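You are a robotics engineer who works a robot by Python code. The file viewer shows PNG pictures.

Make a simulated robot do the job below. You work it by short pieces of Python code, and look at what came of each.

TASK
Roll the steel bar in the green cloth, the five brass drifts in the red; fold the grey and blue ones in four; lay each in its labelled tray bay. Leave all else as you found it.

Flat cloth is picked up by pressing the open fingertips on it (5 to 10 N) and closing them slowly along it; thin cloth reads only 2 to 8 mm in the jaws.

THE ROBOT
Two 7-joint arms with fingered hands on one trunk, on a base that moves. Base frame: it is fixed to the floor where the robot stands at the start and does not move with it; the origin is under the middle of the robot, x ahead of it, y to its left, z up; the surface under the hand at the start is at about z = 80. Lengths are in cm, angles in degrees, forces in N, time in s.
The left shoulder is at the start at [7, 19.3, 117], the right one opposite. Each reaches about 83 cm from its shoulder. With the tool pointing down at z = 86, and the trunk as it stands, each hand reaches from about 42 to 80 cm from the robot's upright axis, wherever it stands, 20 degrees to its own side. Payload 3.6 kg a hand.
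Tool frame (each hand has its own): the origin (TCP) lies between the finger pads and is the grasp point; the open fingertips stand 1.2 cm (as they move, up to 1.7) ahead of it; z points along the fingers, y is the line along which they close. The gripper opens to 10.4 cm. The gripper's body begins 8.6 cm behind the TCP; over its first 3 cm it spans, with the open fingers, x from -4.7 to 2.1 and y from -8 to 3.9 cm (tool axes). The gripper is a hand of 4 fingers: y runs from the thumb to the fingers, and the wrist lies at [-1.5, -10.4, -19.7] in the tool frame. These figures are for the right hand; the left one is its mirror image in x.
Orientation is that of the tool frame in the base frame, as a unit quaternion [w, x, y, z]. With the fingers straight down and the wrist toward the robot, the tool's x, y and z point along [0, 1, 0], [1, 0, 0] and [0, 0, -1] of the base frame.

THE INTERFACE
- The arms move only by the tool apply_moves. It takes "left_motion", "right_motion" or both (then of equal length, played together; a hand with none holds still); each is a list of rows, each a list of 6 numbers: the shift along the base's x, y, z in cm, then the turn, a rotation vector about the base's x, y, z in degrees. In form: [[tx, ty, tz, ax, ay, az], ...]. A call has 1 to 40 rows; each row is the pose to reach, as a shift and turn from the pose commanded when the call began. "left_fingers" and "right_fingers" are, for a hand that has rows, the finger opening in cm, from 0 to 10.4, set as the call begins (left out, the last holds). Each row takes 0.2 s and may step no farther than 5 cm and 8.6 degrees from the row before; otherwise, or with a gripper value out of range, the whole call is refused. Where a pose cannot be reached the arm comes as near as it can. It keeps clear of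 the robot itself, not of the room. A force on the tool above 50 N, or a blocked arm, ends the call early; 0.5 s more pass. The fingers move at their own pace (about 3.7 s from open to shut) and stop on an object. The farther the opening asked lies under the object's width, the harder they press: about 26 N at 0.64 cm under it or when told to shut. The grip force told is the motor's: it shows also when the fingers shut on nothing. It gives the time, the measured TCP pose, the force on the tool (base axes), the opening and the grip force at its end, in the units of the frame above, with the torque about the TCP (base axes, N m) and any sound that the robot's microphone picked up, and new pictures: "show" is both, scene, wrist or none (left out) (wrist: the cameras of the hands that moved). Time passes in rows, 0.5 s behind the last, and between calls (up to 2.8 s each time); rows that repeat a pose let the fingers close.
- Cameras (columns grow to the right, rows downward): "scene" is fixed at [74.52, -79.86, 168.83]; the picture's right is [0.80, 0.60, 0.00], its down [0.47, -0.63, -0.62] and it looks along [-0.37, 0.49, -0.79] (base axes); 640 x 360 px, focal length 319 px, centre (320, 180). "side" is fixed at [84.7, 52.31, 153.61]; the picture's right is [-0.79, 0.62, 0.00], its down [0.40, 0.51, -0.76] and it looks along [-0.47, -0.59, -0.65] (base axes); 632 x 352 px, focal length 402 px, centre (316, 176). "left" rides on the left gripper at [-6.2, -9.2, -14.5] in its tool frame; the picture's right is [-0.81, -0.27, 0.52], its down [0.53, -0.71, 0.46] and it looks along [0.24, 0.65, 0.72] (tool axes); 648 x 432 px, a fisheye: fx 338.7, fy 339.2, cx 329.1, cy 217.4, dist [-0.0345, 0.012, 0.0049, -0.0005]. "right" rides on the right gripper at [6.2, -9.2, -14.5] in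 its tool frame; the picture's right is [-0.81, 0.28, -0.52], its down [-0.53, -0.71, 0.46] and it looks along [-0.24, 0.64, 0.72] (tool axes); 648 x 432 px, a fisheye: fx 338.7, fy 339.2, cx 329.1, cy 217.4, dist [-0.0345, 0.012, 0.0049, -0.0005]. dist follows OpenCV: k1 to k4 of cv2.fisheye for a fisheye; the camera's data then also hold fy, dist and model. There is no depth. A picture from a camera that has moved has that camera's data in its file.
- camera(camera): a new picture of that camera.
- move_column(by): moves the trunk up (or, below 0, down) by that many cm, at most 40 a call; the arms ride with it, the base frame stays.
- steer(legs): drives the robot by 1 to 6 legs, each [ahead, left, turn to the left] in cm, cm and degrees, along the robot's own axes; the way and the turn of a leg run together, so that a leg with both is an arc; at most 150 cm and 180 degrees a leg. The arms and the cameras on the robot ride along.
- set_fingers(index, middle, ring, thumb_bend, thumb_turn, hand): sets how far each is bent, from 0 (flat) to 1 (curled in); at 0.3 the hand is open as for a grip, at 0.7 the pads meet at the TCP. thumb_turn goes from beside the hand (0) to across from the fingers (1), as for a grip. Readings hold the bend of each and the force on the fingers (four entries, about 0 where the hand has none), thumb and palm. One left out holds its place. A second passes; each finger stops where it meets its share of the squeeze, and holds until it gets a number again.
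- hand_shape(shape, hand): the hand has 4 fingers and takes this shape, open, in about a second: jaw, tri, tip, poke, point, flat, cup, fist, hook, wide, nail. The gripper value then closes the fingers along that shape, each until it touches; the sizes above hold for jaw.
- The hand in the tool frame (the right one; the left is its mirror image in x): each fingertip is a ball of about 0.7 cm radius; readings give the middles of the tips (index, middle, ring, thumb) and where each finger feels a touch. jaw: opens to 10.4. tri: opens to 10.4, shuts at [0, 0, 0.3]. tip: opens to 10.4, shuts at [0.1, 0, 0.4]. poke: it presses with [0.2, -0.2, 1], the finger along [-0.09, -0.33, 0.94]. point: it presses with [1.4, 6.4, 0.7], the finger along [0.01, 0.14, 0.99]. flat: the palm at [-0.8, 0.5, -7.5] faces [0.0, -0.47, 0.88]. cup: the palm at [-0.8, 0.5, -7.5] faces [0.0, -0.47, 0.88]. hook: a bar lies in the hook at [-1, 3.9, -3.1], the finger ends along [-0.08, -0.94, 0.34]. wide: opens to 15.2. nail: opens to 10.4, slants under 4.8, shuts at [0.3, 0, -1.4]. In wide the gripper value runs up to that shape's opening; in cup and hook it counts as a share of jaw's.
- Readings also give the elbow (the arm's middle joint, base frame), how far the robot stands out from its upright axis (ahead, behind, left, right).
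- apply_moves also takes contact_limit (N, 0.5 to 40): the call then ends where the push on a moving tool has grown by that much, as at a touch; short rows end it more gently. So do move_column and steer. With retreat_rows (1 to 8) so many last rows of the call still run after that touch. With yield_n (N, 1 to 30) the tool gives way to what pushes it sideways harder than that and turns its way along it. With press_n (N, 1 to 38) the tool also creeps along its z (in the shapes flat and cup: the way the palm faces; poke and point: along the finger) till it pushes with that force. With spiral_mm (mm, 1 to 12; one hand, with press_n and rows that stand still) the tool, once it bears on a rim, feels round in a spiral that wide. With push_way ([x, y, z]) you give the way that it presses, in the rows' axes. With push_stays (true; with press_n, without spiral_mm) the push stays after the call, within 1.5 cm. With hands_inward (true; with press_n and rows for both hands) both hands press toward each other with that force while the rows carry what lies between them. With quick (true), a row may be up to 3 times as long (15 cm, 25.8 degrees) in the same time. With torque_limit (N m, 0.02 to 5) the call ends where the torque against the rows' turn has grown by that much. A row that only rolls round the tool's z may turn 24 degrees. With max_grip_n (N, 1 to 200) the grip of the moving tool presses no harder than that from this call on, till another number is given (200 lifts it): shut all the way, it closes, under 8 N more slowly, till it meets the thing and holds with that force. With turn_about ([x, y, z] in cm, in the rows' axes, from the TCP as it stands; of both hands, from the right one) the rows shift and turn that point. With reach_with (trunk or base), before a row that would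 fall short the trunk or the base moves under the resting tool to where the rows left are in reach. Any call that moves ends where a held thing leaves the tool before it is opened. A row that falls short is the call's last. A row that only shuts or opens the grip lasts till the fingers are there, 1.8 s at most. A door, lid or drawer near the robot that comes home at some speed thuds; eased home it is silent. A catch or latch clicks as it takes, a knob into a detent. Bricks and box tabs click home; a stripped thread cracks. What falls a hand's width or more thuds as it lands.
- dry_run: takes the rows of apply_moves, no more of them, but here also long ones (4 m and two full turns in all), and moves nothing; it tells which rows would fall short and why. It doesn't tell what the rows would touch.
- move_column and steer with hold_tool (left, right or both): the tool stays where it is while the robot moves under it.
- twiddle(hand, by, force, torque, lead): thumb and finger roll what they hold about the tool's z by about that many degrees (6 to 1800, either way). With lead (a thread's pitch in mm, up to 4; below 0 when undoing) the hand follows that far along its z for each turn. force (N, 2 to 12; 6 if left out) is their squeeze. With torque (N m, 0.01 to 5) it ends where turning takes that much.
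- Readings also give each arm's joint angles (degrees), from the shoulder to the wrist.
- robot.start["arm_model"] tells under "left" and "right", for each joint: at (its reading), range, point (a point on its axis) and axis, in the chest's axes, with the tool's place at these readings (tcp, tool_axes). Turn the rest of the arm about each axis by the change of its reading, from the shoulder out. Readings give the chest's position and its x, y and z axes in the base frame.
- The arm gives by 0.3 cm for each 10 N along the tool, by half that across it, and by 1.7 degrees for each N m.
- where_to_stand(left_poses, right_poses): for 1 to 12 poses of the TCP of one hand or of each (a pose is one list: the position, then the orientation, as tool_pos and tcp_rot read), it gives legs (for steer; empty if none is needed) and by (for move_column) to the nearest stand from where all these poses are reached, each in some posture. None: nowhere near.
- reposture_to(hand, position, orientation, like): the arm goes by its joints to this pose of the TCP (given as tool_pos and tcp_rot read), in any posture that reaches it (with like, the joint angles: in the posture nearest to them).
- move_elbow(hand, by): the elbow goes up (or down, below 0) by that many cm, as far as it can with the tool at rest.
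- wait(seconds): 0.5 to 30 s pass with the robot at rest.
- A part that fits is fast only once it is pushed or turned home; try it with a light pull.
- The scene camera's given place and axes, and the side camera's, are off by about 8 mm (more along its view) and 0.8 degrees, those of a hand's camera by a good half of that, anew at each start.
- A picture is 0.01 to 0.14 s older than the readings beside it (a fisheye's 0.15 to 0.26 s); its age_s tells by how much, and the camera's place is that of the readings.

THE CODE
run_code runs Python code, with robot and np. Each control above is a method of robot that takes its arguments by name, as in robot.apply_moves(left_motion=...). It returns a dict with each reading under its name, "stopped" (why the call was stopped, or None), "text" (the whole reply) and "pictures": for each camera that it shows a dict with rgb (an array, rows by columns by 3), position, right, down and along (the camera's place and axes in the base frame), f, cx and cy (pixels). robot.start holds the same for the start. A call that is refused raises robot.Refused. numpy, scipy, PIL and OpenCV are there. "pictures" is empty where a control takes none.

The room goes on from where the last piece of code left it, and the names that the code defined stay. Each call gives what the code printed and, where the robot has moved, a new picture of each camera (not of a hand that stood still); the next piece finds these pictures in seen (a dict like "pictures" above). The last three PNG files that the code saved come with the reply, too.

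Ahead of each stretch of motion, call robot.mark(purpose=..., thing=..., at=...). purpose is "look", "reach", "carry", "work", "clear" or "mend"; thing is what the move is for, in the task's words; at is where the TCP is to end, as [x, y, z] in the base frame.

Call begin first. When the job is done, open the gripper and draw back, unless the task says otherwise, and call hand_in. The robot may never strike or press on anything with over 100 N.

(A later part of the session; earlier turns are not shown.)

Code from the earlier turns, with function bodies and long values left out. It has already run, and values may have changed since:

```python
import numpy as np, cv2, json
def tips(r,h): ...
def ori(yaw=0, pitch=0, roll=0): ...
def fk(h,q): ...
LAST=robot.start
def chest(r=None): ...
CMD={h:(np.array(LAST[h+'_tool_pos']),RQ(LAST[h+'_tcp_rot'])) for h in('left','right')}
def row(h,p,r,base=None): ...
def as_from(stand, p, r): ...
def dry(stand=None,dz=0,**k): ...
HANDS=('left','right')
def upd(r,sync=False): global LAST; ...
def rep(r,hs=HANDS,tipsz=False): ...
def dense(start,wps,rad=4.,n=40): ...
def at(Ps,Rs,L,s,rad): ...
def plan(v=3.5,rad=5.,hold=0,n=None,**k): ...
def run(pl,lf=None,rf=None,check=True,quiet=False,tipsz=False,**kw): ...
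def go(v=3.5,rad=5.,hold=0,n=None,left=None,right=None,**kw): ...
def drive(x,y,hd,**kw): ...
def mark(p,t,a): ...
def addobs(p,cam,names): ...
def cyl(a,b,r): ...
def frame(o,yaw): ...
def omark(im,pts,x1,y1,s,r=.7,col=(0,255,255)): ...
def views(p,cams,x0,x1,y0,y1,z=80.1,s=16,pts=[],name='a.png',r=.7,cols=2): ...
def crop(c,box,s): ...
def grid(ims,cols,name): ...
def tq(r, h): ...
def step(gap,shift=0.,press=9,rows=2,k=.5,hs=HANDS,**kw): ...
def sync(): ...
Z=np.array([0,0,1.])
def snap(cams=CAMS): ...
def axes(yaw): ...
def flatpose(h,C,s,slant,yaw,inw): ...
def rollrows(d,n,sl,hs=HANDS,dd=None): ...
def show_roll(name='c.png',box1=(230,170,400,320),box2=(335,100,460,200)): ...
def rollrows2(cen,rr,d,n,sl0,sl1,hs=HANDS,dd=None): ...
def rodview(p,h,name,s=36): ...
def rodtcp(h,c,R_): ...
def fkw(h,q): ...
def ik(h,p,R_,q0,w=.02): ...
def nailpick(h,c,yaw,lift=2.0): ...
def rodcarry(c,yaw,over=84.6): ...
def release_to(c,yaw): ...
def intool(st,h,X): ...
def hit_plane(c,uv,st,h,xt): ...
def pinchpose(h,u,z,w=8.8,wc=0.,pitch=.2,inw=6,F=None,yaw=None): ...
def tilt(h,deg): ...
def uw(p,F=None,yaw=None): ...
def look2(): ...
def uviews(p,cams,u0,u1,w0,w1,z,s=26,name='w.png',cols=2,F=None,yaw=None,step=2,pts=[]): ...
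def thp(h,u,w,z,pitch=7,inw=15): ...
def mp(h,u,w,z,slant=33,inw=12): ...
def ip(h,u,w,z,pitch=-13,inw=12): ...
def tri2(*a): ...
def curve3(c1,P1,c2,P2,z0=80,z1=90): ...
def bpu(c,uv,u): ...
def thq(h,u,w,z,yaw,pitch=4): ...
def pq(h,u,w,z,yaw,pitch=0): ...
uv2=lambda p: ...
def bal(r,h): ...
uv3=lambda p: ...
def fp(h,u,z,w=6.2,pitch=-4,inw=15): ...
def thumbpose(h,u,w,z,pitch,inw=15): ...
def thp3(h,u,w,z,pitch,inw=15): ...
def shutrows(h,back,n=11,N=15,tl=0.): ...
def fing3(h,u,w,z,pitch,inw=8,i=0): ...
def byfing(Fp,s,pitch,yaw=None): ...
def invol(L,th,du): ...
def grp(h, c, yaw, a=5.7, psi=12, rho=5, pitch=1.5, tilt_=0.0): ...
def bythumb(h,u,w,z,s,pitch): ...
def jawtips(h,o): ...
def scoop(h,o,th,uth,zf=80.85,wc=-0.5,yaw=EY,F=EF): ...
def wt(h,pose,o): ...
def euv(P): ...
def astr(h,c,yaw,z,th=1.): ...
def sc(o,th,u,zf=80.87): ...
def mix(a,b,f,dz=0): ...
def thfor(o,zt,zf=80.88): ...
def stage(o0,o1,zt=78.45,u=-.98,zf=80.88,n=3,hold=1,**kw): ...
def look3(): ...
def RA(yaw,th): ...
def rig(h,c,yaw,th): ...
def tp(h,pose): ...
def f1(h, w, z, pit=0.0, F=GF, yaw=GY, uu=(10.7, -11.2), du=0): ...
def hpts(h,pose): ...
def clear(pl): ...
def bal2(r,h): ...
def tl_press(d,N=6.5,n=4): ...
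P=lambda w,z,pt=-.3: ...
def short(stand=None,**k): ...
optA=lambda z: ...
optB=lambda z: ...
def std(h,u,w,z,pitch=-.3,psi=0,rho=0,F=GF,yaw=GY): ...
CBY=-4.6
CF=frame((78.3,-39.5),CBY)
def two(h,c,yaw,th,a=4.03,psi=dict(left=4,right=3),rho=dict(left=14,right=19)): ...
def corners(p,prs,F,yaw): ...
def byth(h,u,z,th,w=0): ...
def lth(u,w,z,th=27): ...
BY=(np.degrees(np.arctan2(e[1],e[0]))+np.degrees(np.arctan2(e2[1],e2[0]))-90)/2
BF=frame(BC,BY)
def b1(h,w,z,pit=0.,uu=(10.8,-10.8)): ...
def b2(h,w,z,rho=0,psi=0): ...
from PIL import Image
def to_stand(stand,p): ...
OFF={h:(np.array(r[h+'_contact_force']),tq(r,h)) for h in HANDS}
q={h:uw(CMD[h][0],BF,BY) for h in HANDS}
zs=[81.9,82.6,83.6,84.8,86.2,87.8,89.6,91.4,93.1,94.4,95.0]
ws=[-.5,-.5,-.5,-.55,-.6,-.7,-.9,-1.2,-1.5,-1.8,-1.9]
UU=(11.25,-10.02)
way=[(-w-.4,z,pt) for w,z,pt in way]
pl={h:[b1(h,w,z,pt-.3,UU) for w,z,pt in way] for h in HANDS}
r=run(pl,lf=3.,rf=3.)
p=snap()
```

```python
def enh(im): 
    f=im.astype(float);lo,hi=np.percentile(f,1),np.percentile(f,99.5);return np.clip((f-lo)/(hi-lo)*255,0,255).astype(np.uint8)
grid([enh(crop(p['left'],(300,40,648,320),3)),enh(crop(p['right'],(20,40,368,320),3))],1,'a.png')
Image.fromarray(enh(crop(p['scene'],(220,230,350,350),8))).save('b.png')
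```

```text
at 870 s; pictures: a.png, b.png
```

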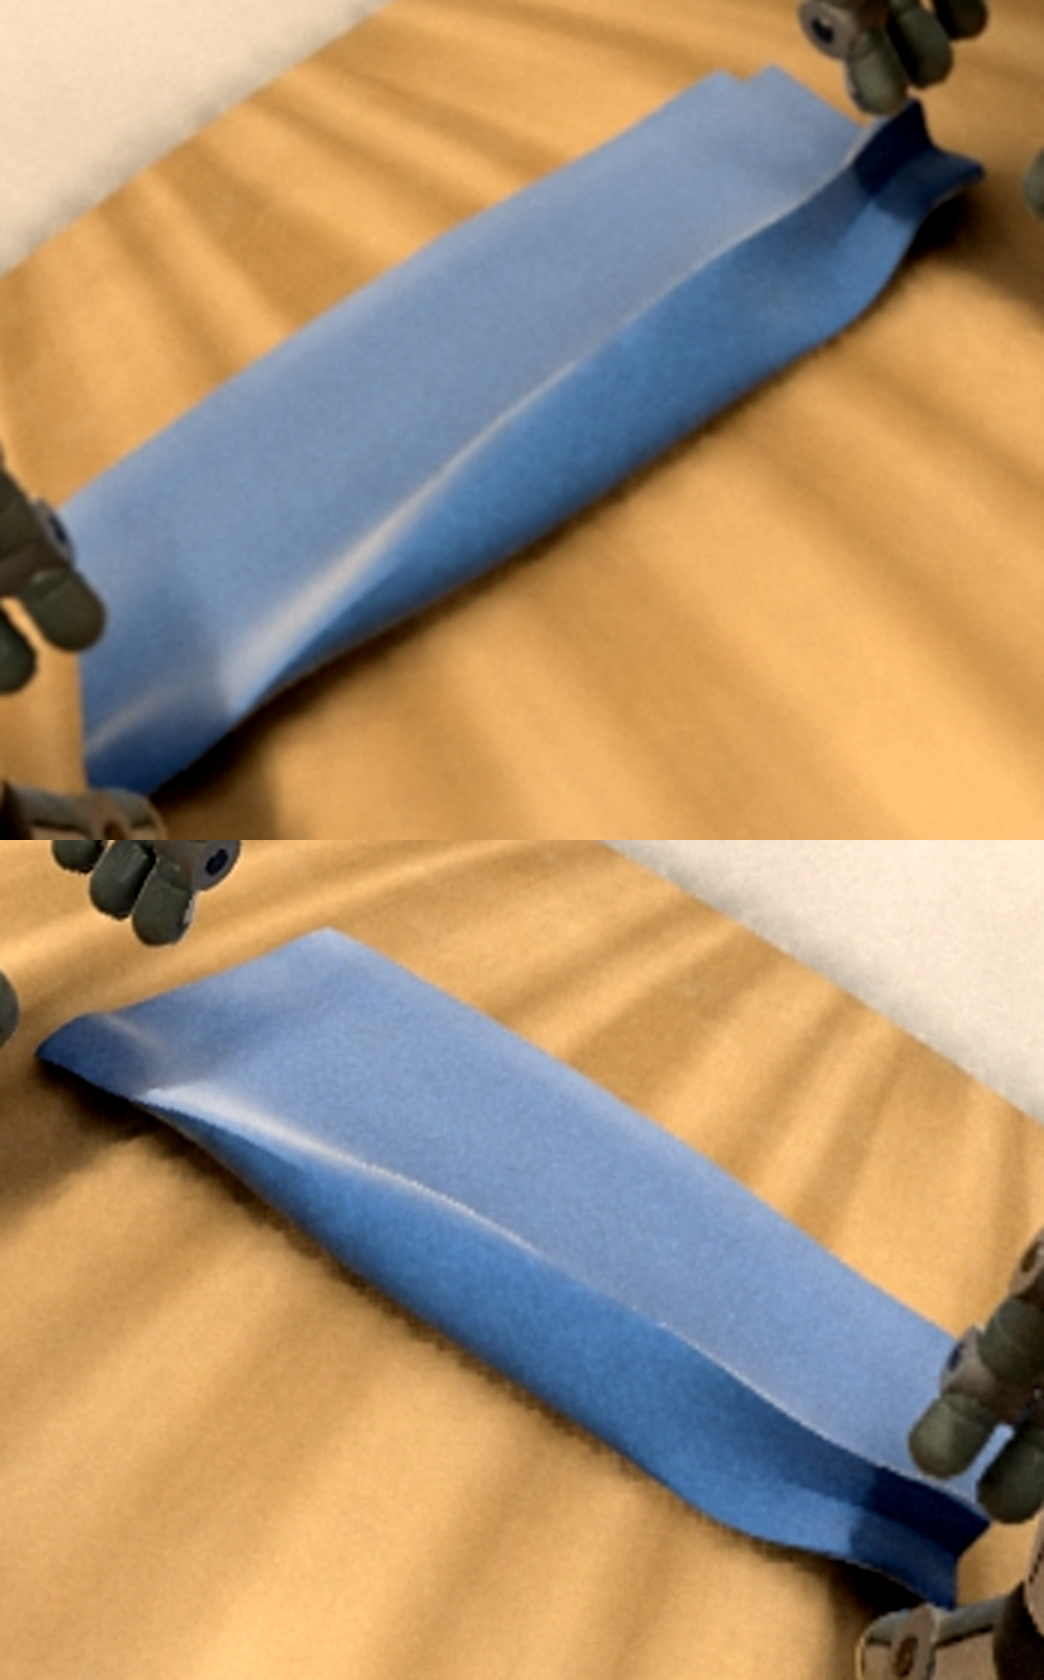

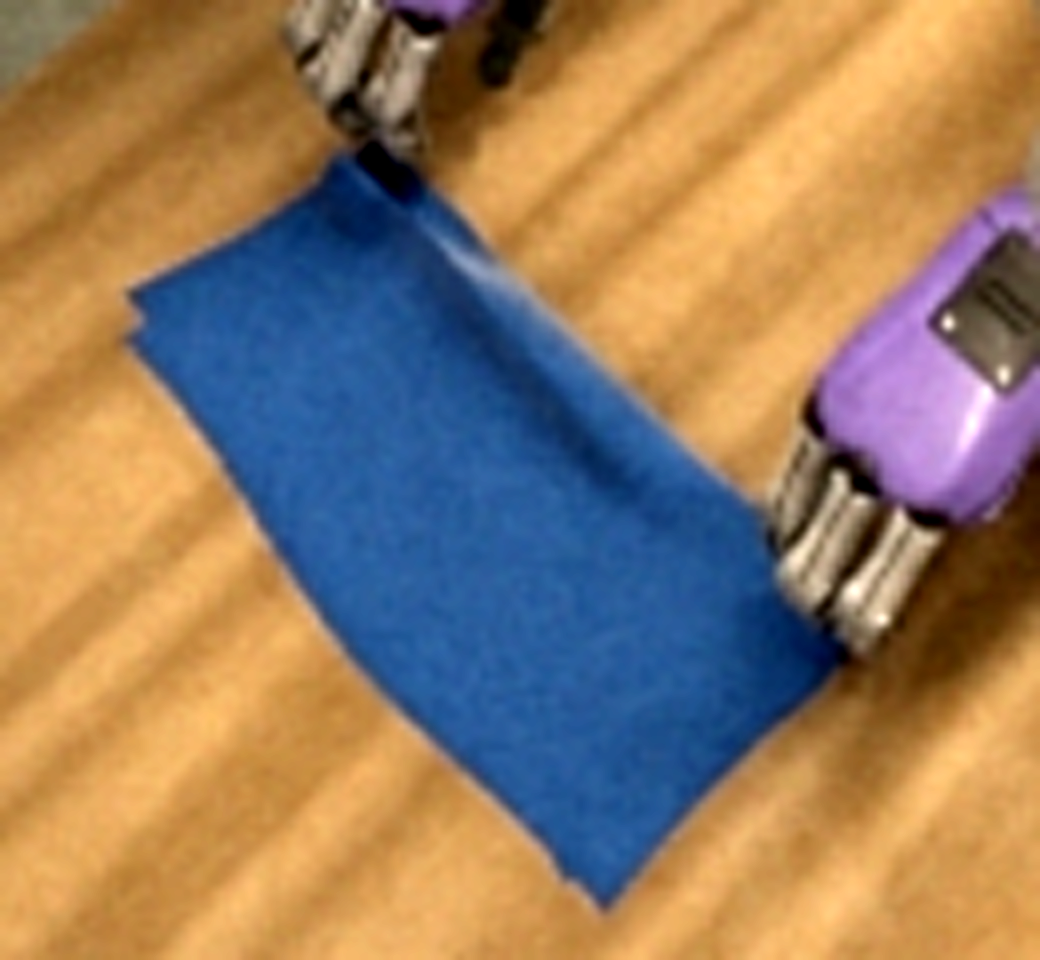

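```python
def sb(h,u,w,z,**k): return std(h,u,w,z,F=BF,yaw=BY,**k)
tg={'left':sb('left',0.,16.0,84.3,pitch=-.45),'right':sb('right',-.6,-2.2,87,psi=6,rho=3)}
mid={'left':(BF(7.5,19.5,88),ori(BY-52,6)),'right':(BF(-8.5,9,88.5),ori(BY-52,6))}
pre={'left':sb('left',0.3,16.2,87),'right':sb('right',-1,-1.6,87.8,psi=3,rho=3)}
pl=plan(4.,4,**{h:[mid[h],pre[h],tg[h]] for h in HANDS});print(len(pl['left']),clear(pl))
print(short(None,**pl))
assert min(clear(pl))>.8
mark('reach','blue cloth',BF(0,16,81.3))
r=run(pl,lf=6.4,rf=5.6)
print(r['left_elbow'],r['right_elbow'])
p=snap()
uviews(p,['left','right','scene','side'],-17,17,-4,26,80.4,s=18,name='w.png',F=BF,yaw=BY)
```

```text
16 [4.6, 3.9, 3.3, 2.9, 2.7, 2.7, 2.4, 1.8, 1.4, 1.1, 1.1, 1.3, 1.8, 2.6, 3.5, 4.2]
['every row is in reach']
t 874.2 stopped None base [7.32, -27.47, -45.6] chest [11.08, -31.25, 118.17]
  left [47.6, -58.03, 84.27] F [0.3, -0.2, 0.6] T [0.04, 0.08, -0.01] gap 6.19 grip 0.1 ff [0.0, 0.1, 0.0, 0.1, 0.0, 0.0] q [50.3, -0.1, -32.8, 107.9, -23.7, -111.4, 57.4]
  right [44.25, -75.89, 87.07] F [-0.4, -0.1, 0.2] T [-0.02, -0.02, -0.01] gap 5.4 grip 0.0 ff [0.0, 0.0, 0.0, 0.0, 0.0, 0.0] q [122.8, 33.1, -118.0, 83.3, 97.8, -28.4, 5.1]
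[34.8, -30.3, 89.3] [7.3, -76.1, 118.3]
at 874 s; pictures: scene, right, left, side, w.png
```

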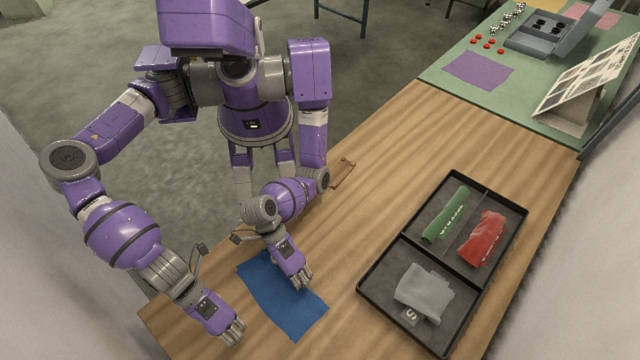

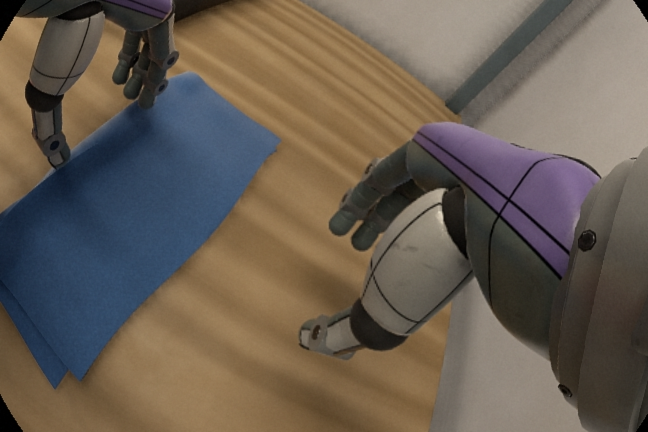

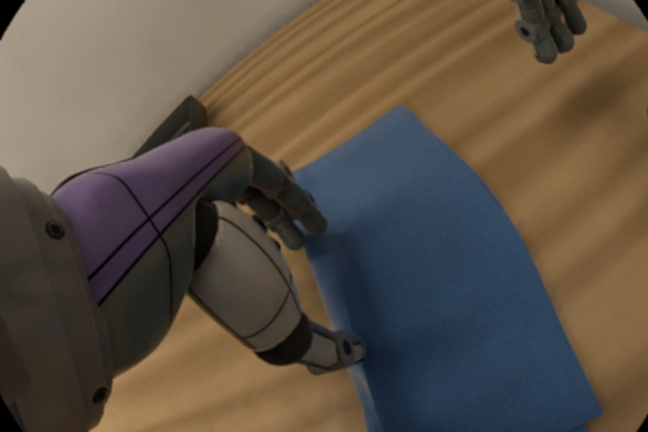

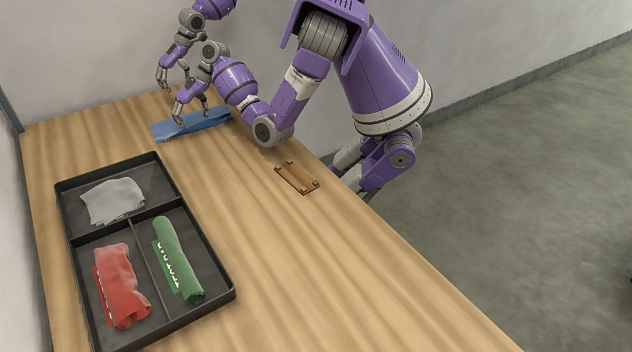

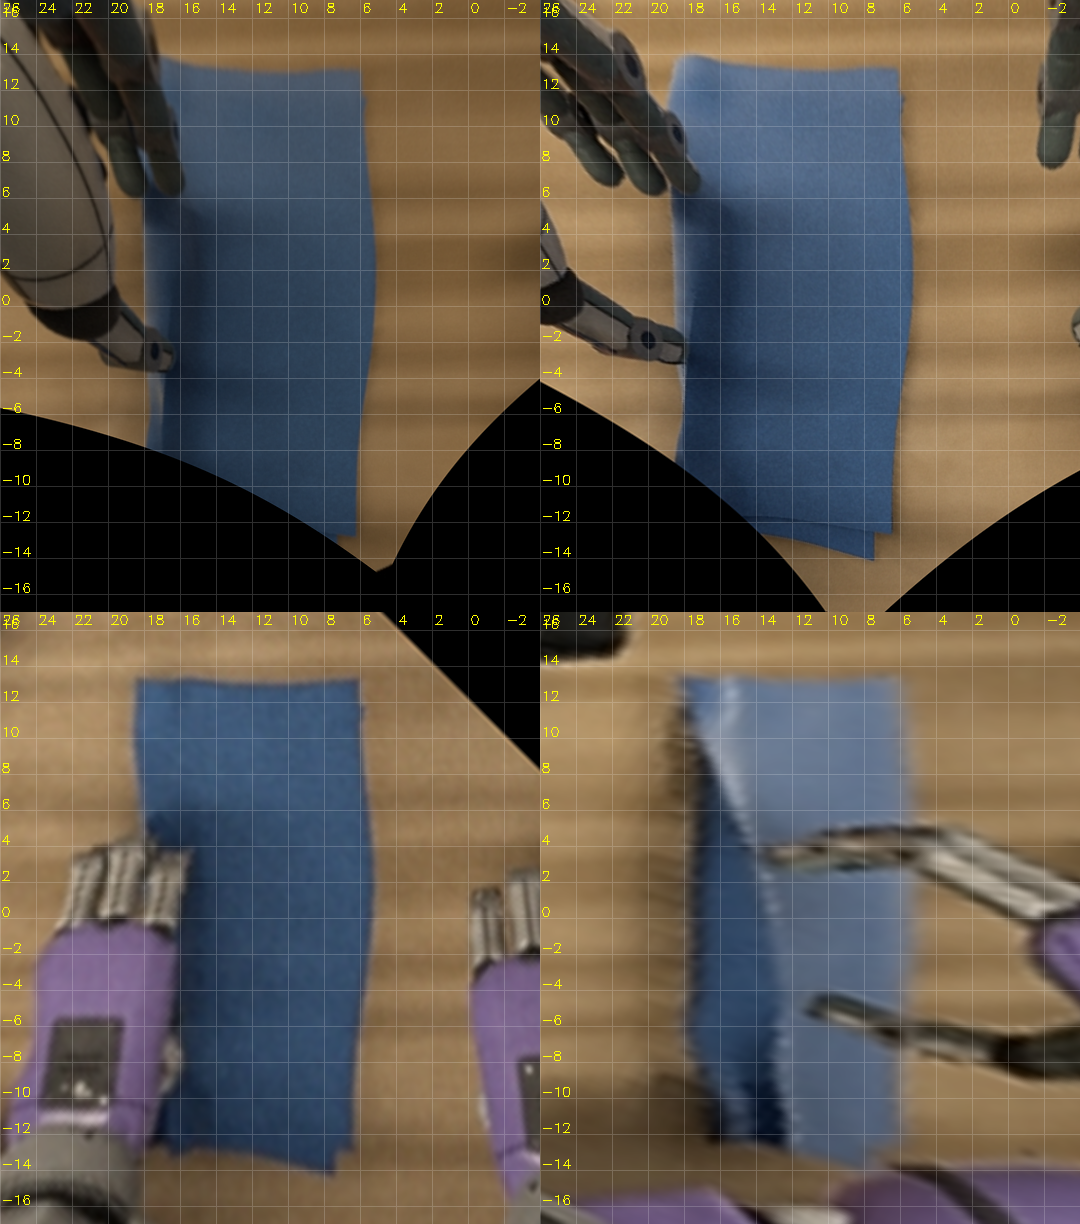

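```python
r=robot.move_elbow(hand='left',by=10);upd(r);rep(r,['left']);print(r['left_elbow'])
OFF['left']=(np.array(r['left_contact_force']),tq(r,'left'));print(OFF['left'])
assert r['left_elbow'][2]>95
pl={'left':[sb('left',0.,w,z,pitch=-.5) for w,z in[(15.85,83.8),(15.8,83.0),(15.85,82.3),(15.95,81.8),(16,81.5),(16,81.45),(16,81.45),(16,81.45),(16,81.45)]]}
r=run(pl,press_n=9,tipsz=True);print(bal2(r,'left'),r['left_elbow'],uw(r['left_tool_pos'],BF,BY))
p=snap()
uviews(p,['left','right','scene','side'],-17,17,-4,26,80.4,s=18,name='w.png',F=BF,yaw=BY)
```

```text
t 875.1 stopped None base [7.32, -27.47, -45.6] chest [11.08, -31.26, 118.1]
  left [47.65, -58.02, 84.29] F [0.3, -0.2, 0.7] T [0.05, 0.07, 0.01] gap 6.19 grip 0.0 ff [0.0, 0.1, 0.0, 0.0, 0.0, 0.0] q [56.4, 7.9, -41.3, 108.0, -12.4, -114.8, 68.4]
[39.6, -29.4, 90.8]
(array([ 0.3, -0.2,  0.7]), 0.07665359951168003)
Traceback (most recent call last):
  File "code299", line 3, in <module>
    assert r['left_elbow'][2]>95
           ^^^^^^^^^^^^^^^^^^^^^
AssertionError
at 875 s; pictures: scene, side
```

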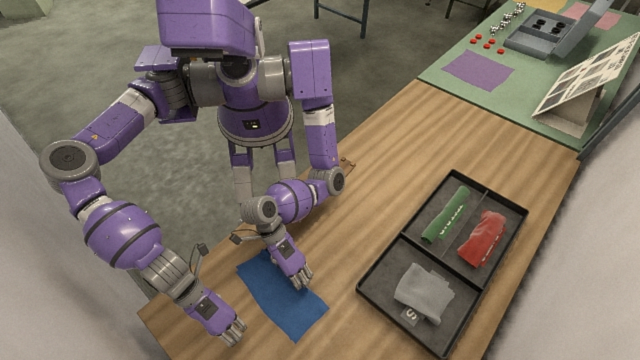

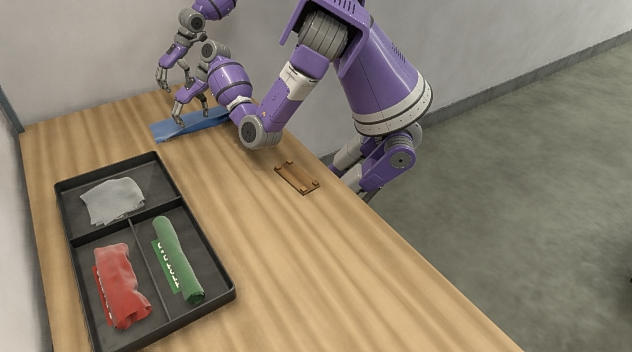

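```python
AM=robot.start['arm_model']
print(AM['left'] if len(str(AM['left']))<2500 else str(AM['left'])[:2500])
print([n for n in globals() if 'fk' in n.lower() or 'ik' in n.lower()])
```

```text
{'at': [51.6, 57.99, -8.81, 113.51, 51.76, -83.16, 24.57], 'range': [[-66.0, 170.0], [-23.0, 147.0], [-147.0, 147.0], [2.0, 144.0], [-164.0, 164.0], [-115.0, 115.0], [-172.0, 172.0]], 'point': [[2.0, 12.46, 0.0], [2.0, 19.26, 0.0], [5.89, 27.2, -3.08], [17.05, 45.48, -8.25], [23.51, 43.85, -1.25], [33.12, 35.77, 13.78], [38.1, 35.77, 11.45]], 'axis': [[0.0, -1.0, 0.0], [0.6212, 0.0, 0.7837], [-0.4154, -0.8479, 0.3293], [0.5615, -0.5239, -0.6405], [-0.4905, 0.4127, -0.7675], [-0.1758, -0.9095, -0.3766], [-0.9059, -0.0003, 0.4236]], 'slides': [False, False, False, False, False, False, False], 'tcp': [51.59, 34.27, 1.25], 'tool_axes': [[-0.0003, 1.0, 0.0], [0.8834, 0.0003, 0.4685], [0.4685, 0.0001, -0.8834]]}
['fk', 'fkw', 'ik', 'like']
at 875 s; pictures: none, as the robot has not moved
```

```python
q0=np.array(LAST['left_joint angles'])
print(fkw('left',q0)[2][[1,3]].round(1),LAST['left_elbow'])
q=q0
for nm,P in(('pinch',sb('left',0,16,81.2)),('roll13',sb('left',0,16,82,psi=2,rho=13,pitch=0)),('roll27',sb('left',0,16,82.2,psi=4,rho=27,pitch=0)),('lift',two('left',BF(0,12,97),BY,0,a=4.08,psi=dict(left=10),rho=dict(left=9)))):
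    q,e=ik('left',*P,q);print(nm,q.round(0),round(e,2),fkw('left',q)[2][3].round(1),fkw('left',q)[2][5].round(1))
    for d in(-15,15):
        qq=q.copy();qq[2]+=d;qq[6]-=d;qq[4]-=d;qq,e=ik('left',*P,qq);print('    ',qq.round(0),round(e,2),fkw('left',qq)[2][3].round(1))
q=np.array(LAST['right_joint angles'])
for nm,P in(('pinch',sb('right',-.5,7.8,82.2,psi=6,rho=2)),('lift',two('right',BF(0,12,97),BY,0,a=4.08,psi=dict(right=10),rho=dict(right=15)))):
    q,e=ik('right',*P,q);print(nm,q.round(0),round(e,2),fkw('right',q)[2][3].round(1))
```

```text
[[ 26.1 -19.  117.2]
 [ 39.5 -29.4  90.8]] [39.6, -29.4, 90.8]
pinch [  54.    9.  -42.  106.  -13. -110.   71.] 0.0 [ 38.9 -28.1  90.1] [ 37.6 -54.9 101. ]
     [  62.   16.  -53.  106.   -1. -111.   83.] 0.0 [ 43.5 -27.8  92.7]
     [  47.    0.  -33.  106.  -25. -106.   59.] 0.0 [ 33.9 -29.   88.5]
roll13 [ 47.  13. -38. 115. -10. -99.  74.] 0.0 [ 38.5 -23.9  88.8] [ 38.4 -50.2 100.9]
     [  55.   22.  -48.  115.   -1. -101.   87.] 0.0 [ 43.6 -23.3  91.5]
     [ 41.   4. -29. 115. -19. -96.  62.] 0.0 [ 33.2 -25.2  87.3]
roll27 [ 39.  18. -33. 121.  -6. -84.  79.] 0.0 [ 37.6 -18.9  88. ] [ 39.6 -45.6  99.1]
     [ 46.  27. -43. 121.  -1. -84.  91.] 0.0 [ 42.6 -18.1  90.6]
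     [ 33.   8. -24. 121. -10. -82.  67.] 0.0 [ 32.3 -20.6  86.5]
lift [  54.  -18.  -14.  123.  -33. -115.   24.] 0.0 [ 29.4 -37.5  92.1] [ 39.1 -50.2 116.2]
     [  54.  -18.  -14.  123.  -33. -115.   24.] 0.0 [ 29.4 -37.5  92.1]
     [  53.  -23.  -12.  123.  -37. -112.   20.] 0.0 [ 27.3 -38.5  92.6]
pinch [ 112.   28. -111.   93.   60.  -35.   41.] 0.0 [  9.9 -75.  113.3]
lift [117.  33. -91.  91.  96. -49.  14.] 0.0 [  7.4 -76.1 116.7]
at 875 s; pictures: none, as the robot has not moved
```

```python
PB=dict(psi=dict(left=10,right=10),rho=dict(left=9,right=15))
def shz(stand,dz,**k):
    return short(stand,**{h:[(p_-Z*dz,R_) for p_,R_ in l] for h,l in k.items()})
land=[(-21,93,0),(-19,92,0),(-13,91.3,-4),(-9,89.5,-9),(-6,87.5,-14),(-3.6,85.8,-18),(-2,85,-20),(-1.3,84.7,-20),(1.8,86,-12)]
for dz in(0,4,6):
    print(dz,shz(None,dz,left=[sb('left',0,16,81.2),sb('left',0,16,82.2,psi=4,rho=27,pitch=0),two('left',BF(0,12,97),BY,0,a=4.08,**PB)],right=[CMD['right'],sb('right',-.5,7.8,82.2,psi=6,rho=2),two('right',BF(0,12,97),BY,0,a=4.08,**PB)]))
    for st in((11.3,-34.1,-4.6),(11.3,-31,-4.6)):
        print('   ',st,shz(st,dz,**{h:[two(h,CF(u,3,z),CBY,th,a=4.08,**PB) for u,z,th in land] for h in HANDS}))
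```

```text
0 ['every row is in reach']
    (11.3, -34.1, -4.6) ['every row is in reach']
    (11.3, -31, -4.6) ['every row is in reach']
4 ['every row is in reach']
    (11.3, -34.1, -4.6) ['every row is in reach']
    (11.3, -31, -4.6) ['every row is in reach']
6 ['every row is in reach']
    (11.3, -34.1, -4.6) ['every row is in reach']
    (11.3, -31, -4.6) ['every row is in reach']
at 875 s; pictures: scene, side
```

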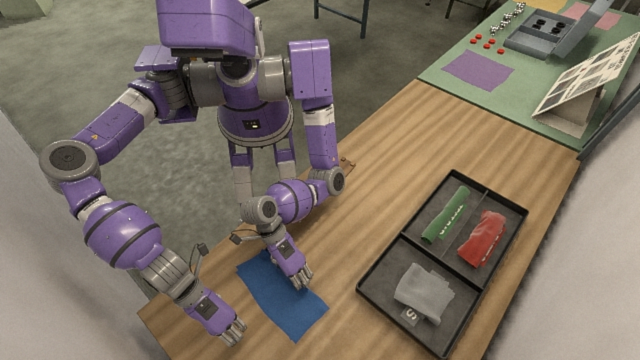

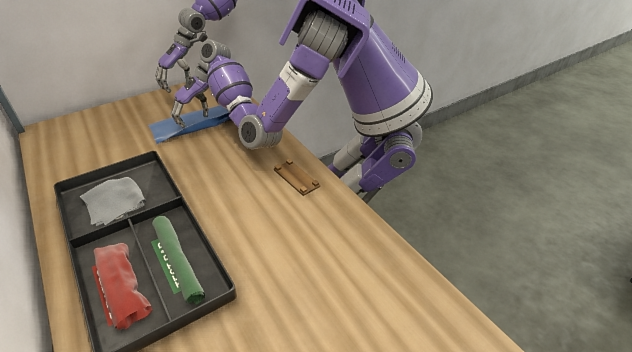

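```python
r=robot.move_column(by=5,hold_tool='both');upd(r,True);rep(r);print(r['left_elbow'],r['right_elbow'],r['chest axes'],r['trunk travel left (down, up)'])
print(uw(r['left_tool_pos'],BF,BY),uw(r['right_tool_pos'],BF,BY))
q=np.array(r['left_joint angles'])
for nm,P in(('pinch',sb('left',0,16,81.2)),('roll27',sb('left',0,16,82.2,psi=4,rho=27,pitch=0))):
    q,e=ik('left',*P,q);print(nm,q.round(0),round(e,2),fkw('left',q)[2][3].round(1))
print(short((11.3,-34.1,-4.6),**{h:[two(h,CF(u,3,z),CBY,th,a=4.08,**PB) for u,z,th in land] for h in HANDS}))
```

```text
t 876.6 stopped None base [7.32, -27.47, -45.6] chest [10.06, -30.2, 123.36]
  left [47.62, -57.99, 84.21] F [0.0, -0.1, 0.5] T [0.04, 0.02, 0.0] gap 6.19 grip 0.1 ff [0.1, 0.1, 0.0, 0.0, 0.0, 0.0] q [49.0, 8.7, -42.8, 99.5, -12.1, -104.8, 72.5]
  right [44.29, -75.82, 87.01] F [-0.4, 0.3, 0.1] T [-0.06, -0.04, -0.03] gap 5.4 grip 0.0 ff [0.0, 0.0, 0.0, 0.0, 0.1, 0.0] q [110.1, 29.0, -117.7, 73.8, 101.8, -24.8, -2.6]
[38.1, -27.3, 95.6] [8.4, -74.3, 120.0] [[0.6465, -0.6589, -0.3845], [0.7138, 0.7003, 0.0], [0.2693, -0.2745, 0.9231]] [-45.5, 8.1]
[4.76961326e-02 1.59351414e+01 8.42100000e+01] [-0.58731055 -2.19203617 87.01      ]
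pinch [  47.    9.  -44.   96.  -13. -100.   75.] 0.0 [ 37.5 -26.5  95.1]
roll27 [ 33.  20. -36. 111.  -7. -73.  83.] 0.0 [ 36.8 -17.3  93.5]
['right hand would fall short: row 7, 8, 9 (row 7: the arm is stretched; short by 0.4 cm and 0.0 degrees; the last pose is in reach with the trunk moved by -5.0 cm; with reach_with the robot looks for a place from which the rows are']
at 877 s; pictures: scene, side
```

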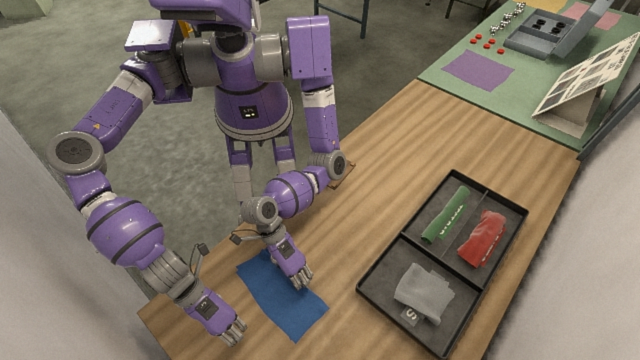

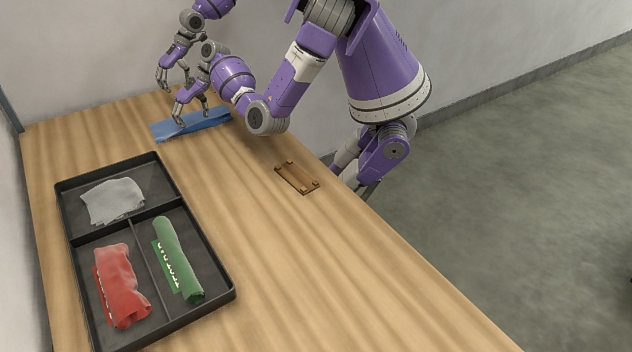

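```python
OFF['left']=(np.array(r['left_contact_force']),tq(r,'left'));print(OFF['left'])
mark('reach','blue cloth',BF(0,16,81.3))
pl={'left':[sb('left',0.,w,z,pitch=-.5) for w,z in[(15.9,83.8),(15.85,83.0),(15.85,82.3),(15.95,81.8),(16,81.5),(16,81.45),(16,81.45),(16,81.45),(16,81.45)]]}
r=run(pl,press_n=9,tipsz=True);print(bal2(r,'left'),r['left_elbow'],uw(r['left_tool_pos'],BF,BY))
p=snap()
uviews(p,['left','right','scene','side'],-17,17,-4,26,80.4,s=18,name='w.png',F=BF,yaw=BY)
```

```text
(array([ 0. , -0.1,  0.5]), 0.025700439463612633)
t 878.9 stopped None base [7.33, -27.47, -45.6] chest [10.02, -30.17, 123.36]
  left [47.59, -58.0, 81.26] F [0.5, 0.3, 8.1] T [0.0, -0.1, 0.0] gap 6.44 grip 9.3 ff [0.1, 0.1, 0.1, 0.1, 0.1, 0.0] q [46.8, 8.6, -43.5, 95.9, -14.0, -99.7, 74.5]
    tips [[-0.56, 3.91, 0.4], [1.09, 3.78, 0.37], [2.81, 3.58, -0.03], [0.03, -3.83, 0.36]] world [[51.37, -59.13, 80.87], [51.49, -57.48, 80.89], [51.55, -55.75, 81.29], [43.81, -57.4, 80.89]]
(2.2, 5.4) [37.3, -26.6, 95.0] [1.95219286e-02 1.59207812e+01 8.12600000e+01]
at 880 s; pictures: scene, left, side, w.png
```

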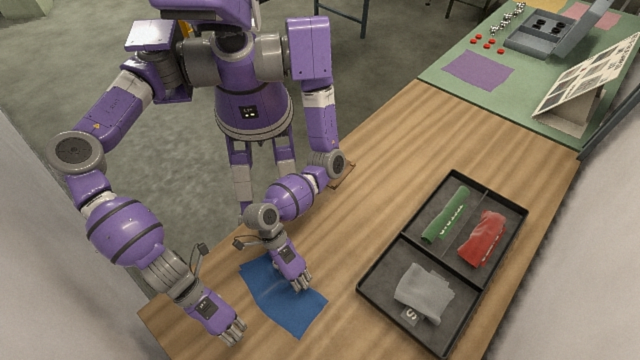

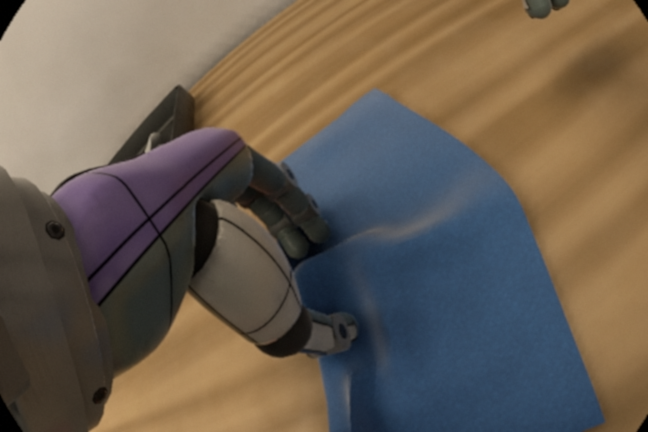

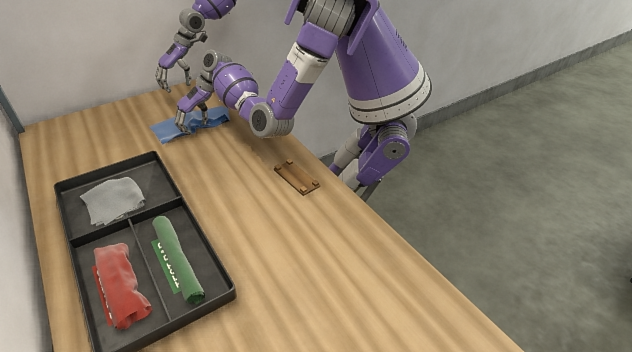

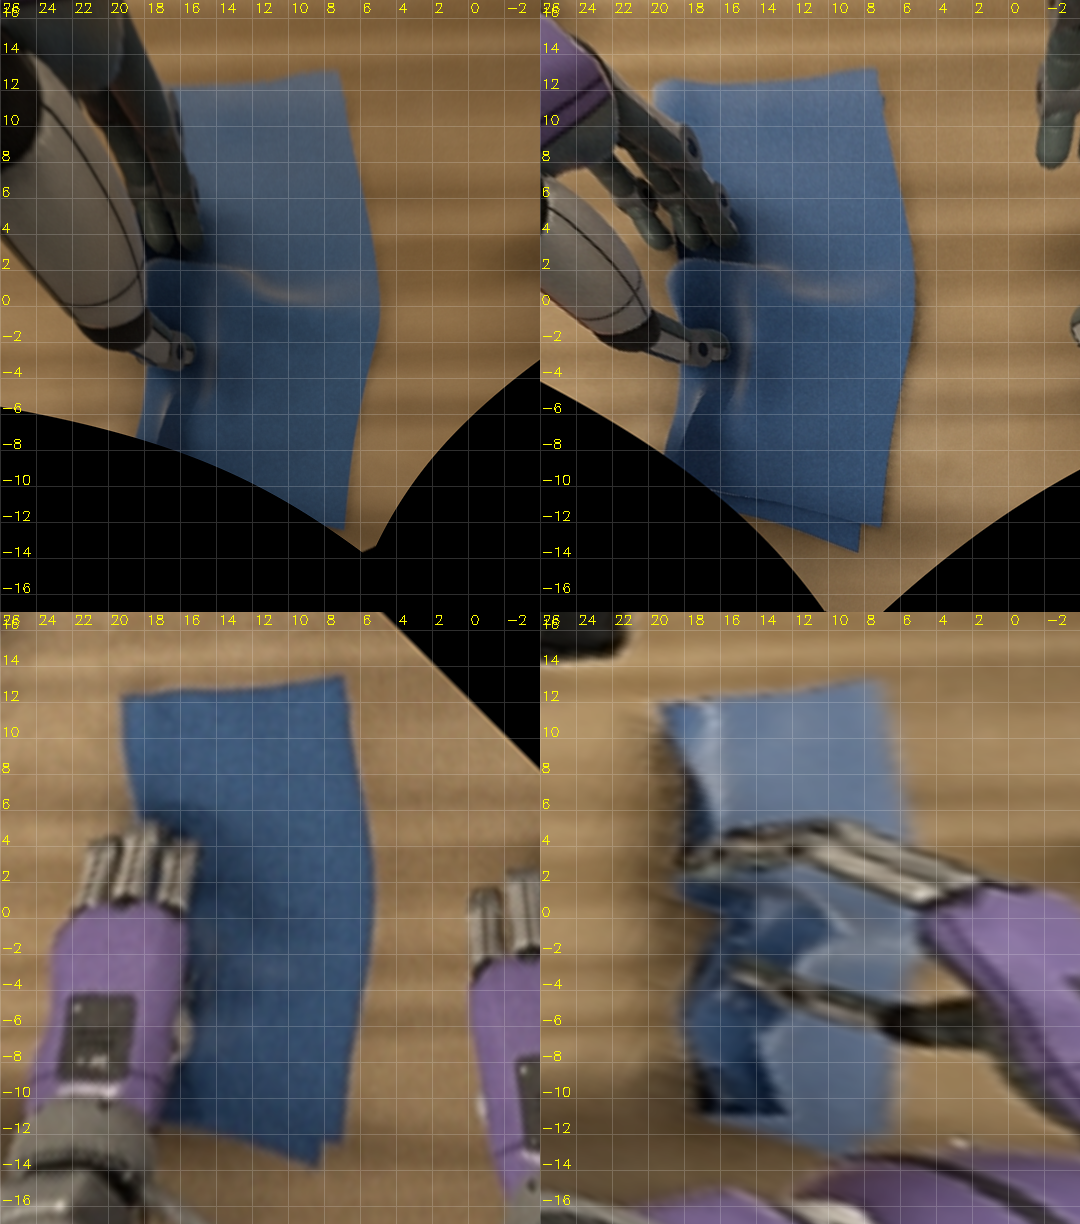

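```python
mark('work','blue cloth',CMD['left'][0])
rows=[[0,0,0,*map(float,tilt('left',-.12))] for i in range(12)]
r=robot.apply_moves(left_motion=rows,left_fingers=0,max_grip_n=13,press_n=8)
upd(r,True);rep(r,['left'],tipsz=True);print(uw(r['left_tool_pos'],BF,BY))
p=snap()
uviews(p,['left','right','scene','side'],-17,17,-4,26,80.4,s=18,name='w.png',F=BF,yaw=BY)
Image.fromarray(enh(crop(p['right'],(0,40,340,400),3))).save('a.png')
```

```text
t 882.5 stopped None base [7.33, -27.47, -45.6] chest [10.02, -30.17, 123.36]
  left [47.62, -57.99, 81.27] F [0.7, -0.5, 7.9] T [0.05, 0.02, -0.03] gap 1.26 grip 12.7 ff [0.1, 0.0, 0.0, 0.0, 0.0, 0.1] q [46.8, 8.6, -43.2, 95.9, -13.6, -99.6, 74.2]
    tips [[-0.65, 1.09, 0.25], [1.07, 1.23, 0.38], [2.8, 0.97, -0.01], [-0.14, -0.74, 0.1]] world [[48.6, -58.8, 81.02], [48.99, -57.12, 80.88], [49.0, -55.37, 81.27], [46.87, -58.02, 81.17]]
[4.76961326e-02 1.59351414e+01 8.12700000e+01]
at 882 s; pictures: scene, left, side, w.png, a.png
```

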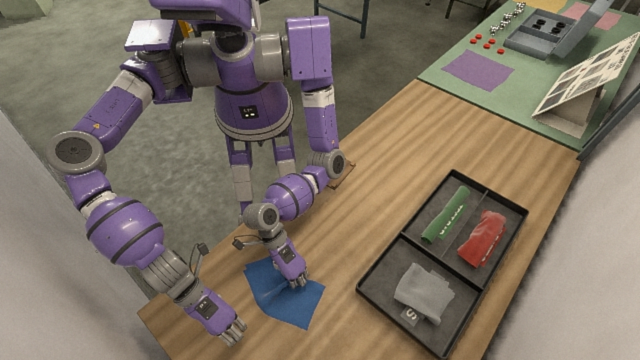

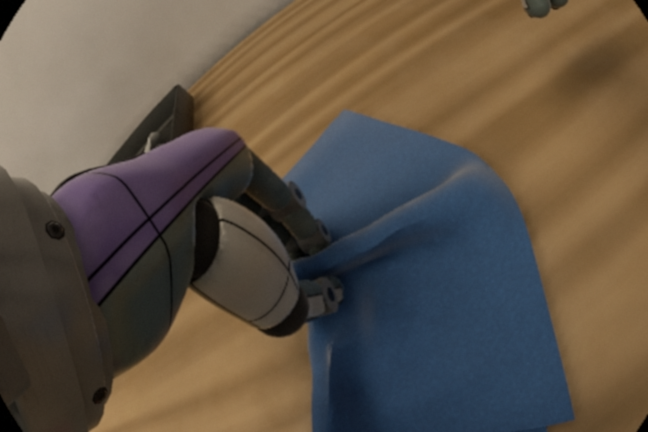

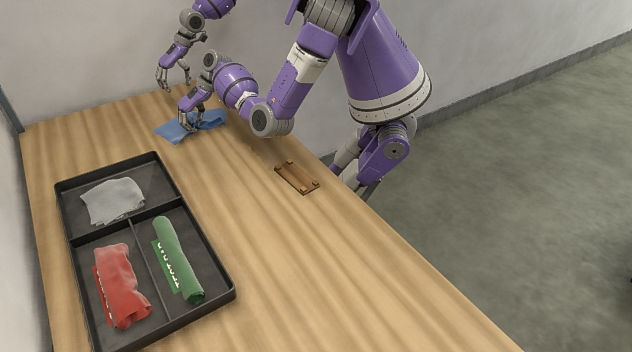

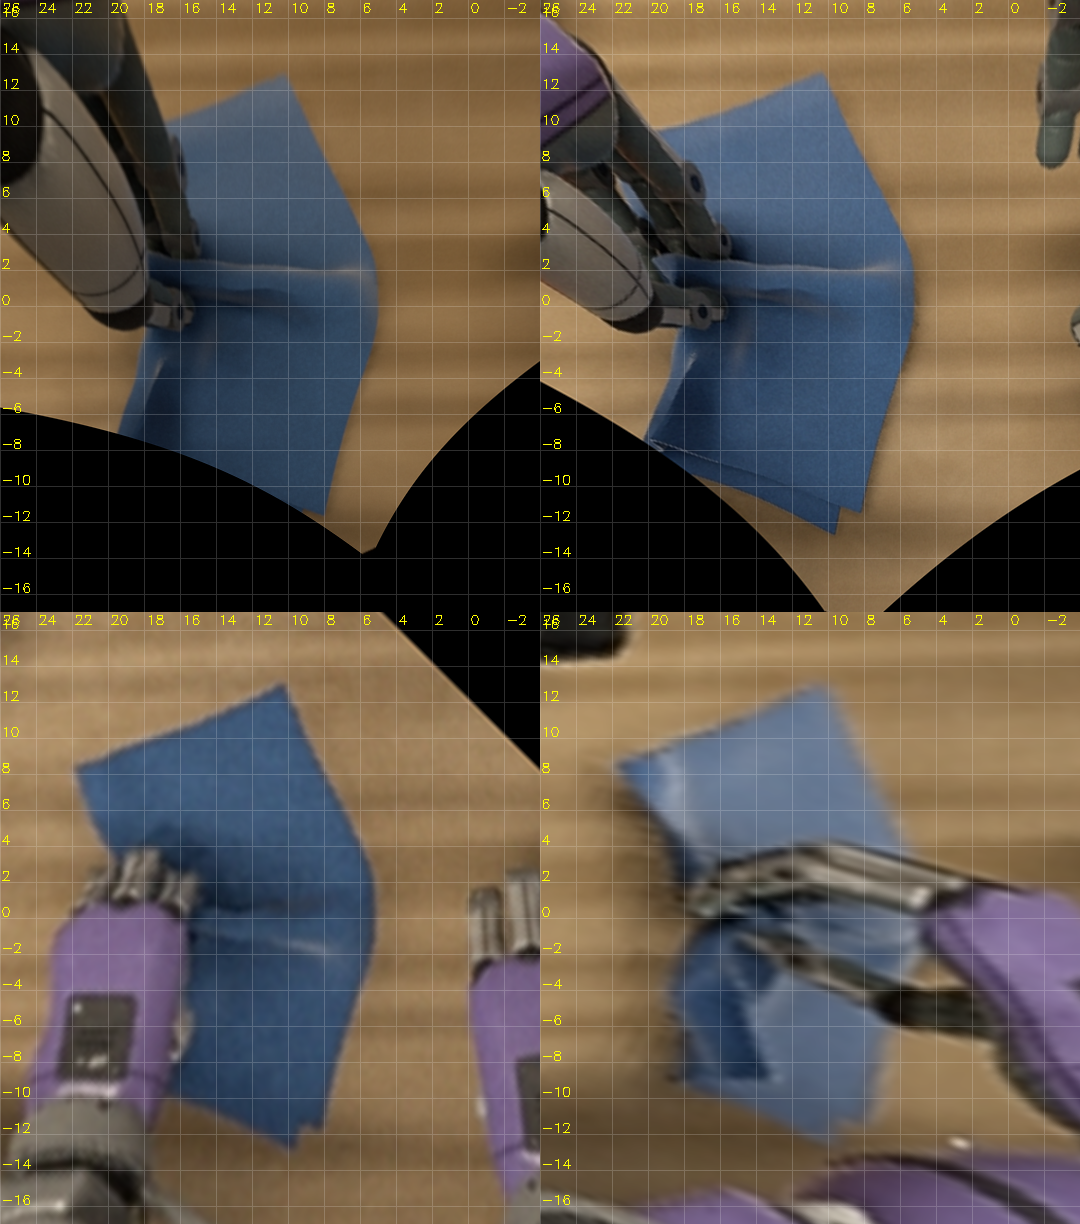

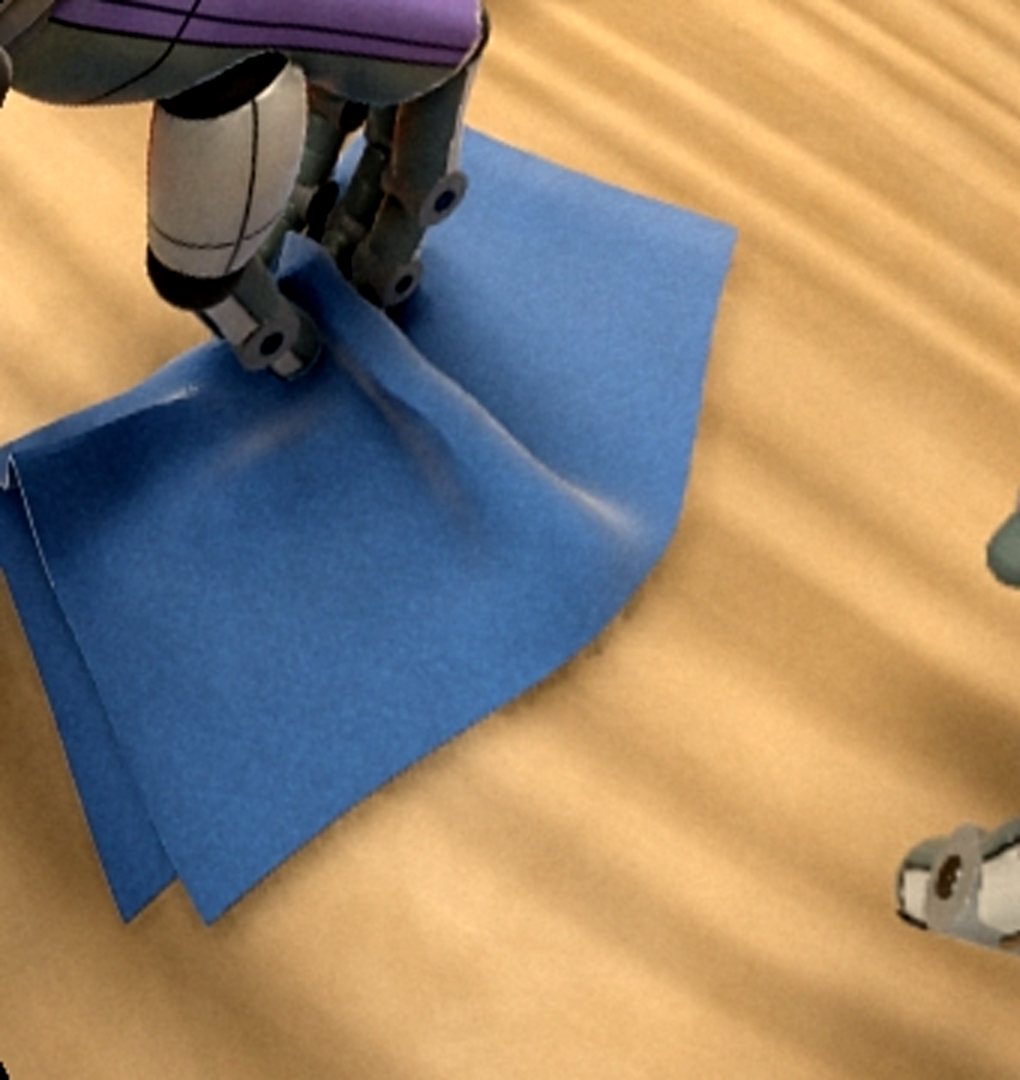

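```python
mark('reach','blue cloth',BF(.1,7.8,82.2))
tg={'right':sb('right',.1,7.8,83.6,psi=6,rho=2,pitch=0),'left':sb('left',.05,15.95,82.55,psi=4,rho=27,pitch=0)}
fr=[.03,.1,.2,.33,.48,.63,.77,.88,.96,1,1];fl=[.1,.25,.42,.6,.76,.88,.96,1,1,1,1]
pl={'right':[mix(CMD['right'],tg['right'],f,1.6*np.sin(np.pi*f**2)) for f in fr],'left':[mix(CMD['left'],tg['left'],f,.25*np.sin(np.pi*f)) for f in fl]}
fin={'right':[sb('right',.1,7.8,81.3,psi=6,rho=2,pitch=0)],'left':[tg['left']]}
print(clear(pl),clear(fin))
assert min(clear(pl))>.8
r=run(pl,tipsz=True);print(r['left_elbow'],r['right_elbow'])
p=snap()
uviews(p,['left','right','scene','side'],-17,17,-4,26,81.5,s=18,name='w.png',F=BF,yaw=BY,pts=list(tips(r,'right')))
grid([enh(crop(p['left'],(250,100,648,432),2)),enh(crop(p['right'],(0,100,398,432),2))],2,'a.png')
```

```text
[5.8, 5.7, 5.6, 5.5, 5.2, 4.6, 3.6, 2.6, 1.6, 1.2, 1.2] [1.7]
t 885.1 stopped None base [7.33, -27.47, -45.6] chest [10.03, -30.16, 123.49]
  right [46.48, -66.07, 83.51] F [-0.5, 0.1, 0.4] T [-0.04, -0.02, -0.02] gap 5.4 grip 0.1 ff [0.0, 0.0, 0.0, 0.1, 0.0, 0.1] q [107.4, 21.4, -120.1, 83.3, 61.6, -24.7, 43.0]
    tips [[0.6, 3.51, 0.36], [-1.08, 3.51, 0.42], [-2.78, 3.53, 0.01], [-0.06, -3.67, 0.23]] world [[50.02, -65.63, 83.16], [49.93, -67.31, 83.05], [49.87, -69.02, 83.4], [42.81, -65.94, 83.29]]
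  left [47.59, -57.9, 82.22] F [-0.1, 0.0, 0.5] T [0.06, 0.02, 0.01] gap 0.72 grip 13.3 ff [0.0, 0.0, 0.0, 0.0, 0.0, 0.0] q [32.4, 19.0, -34.6, 110.3, -6.9, -72.7, 82.3]
    tips [[-0.53, 1.07, 0.23], [1.1, 0.85, 0.35], [2.78, 0.48, 0.02], [-0.2, -0.62, 0.13]] world [[48.51, -58.7, 82.25], [48.6, -57.28, 81.4], [48.59, -55.6, 80.94], [46.93, -58.0, 82.2]]
[36.5, -17.4, 93.6] [12.0, -72.5, 118.6]
at 885 s; pictures: scene, right, left, side, w.png, a.png
```

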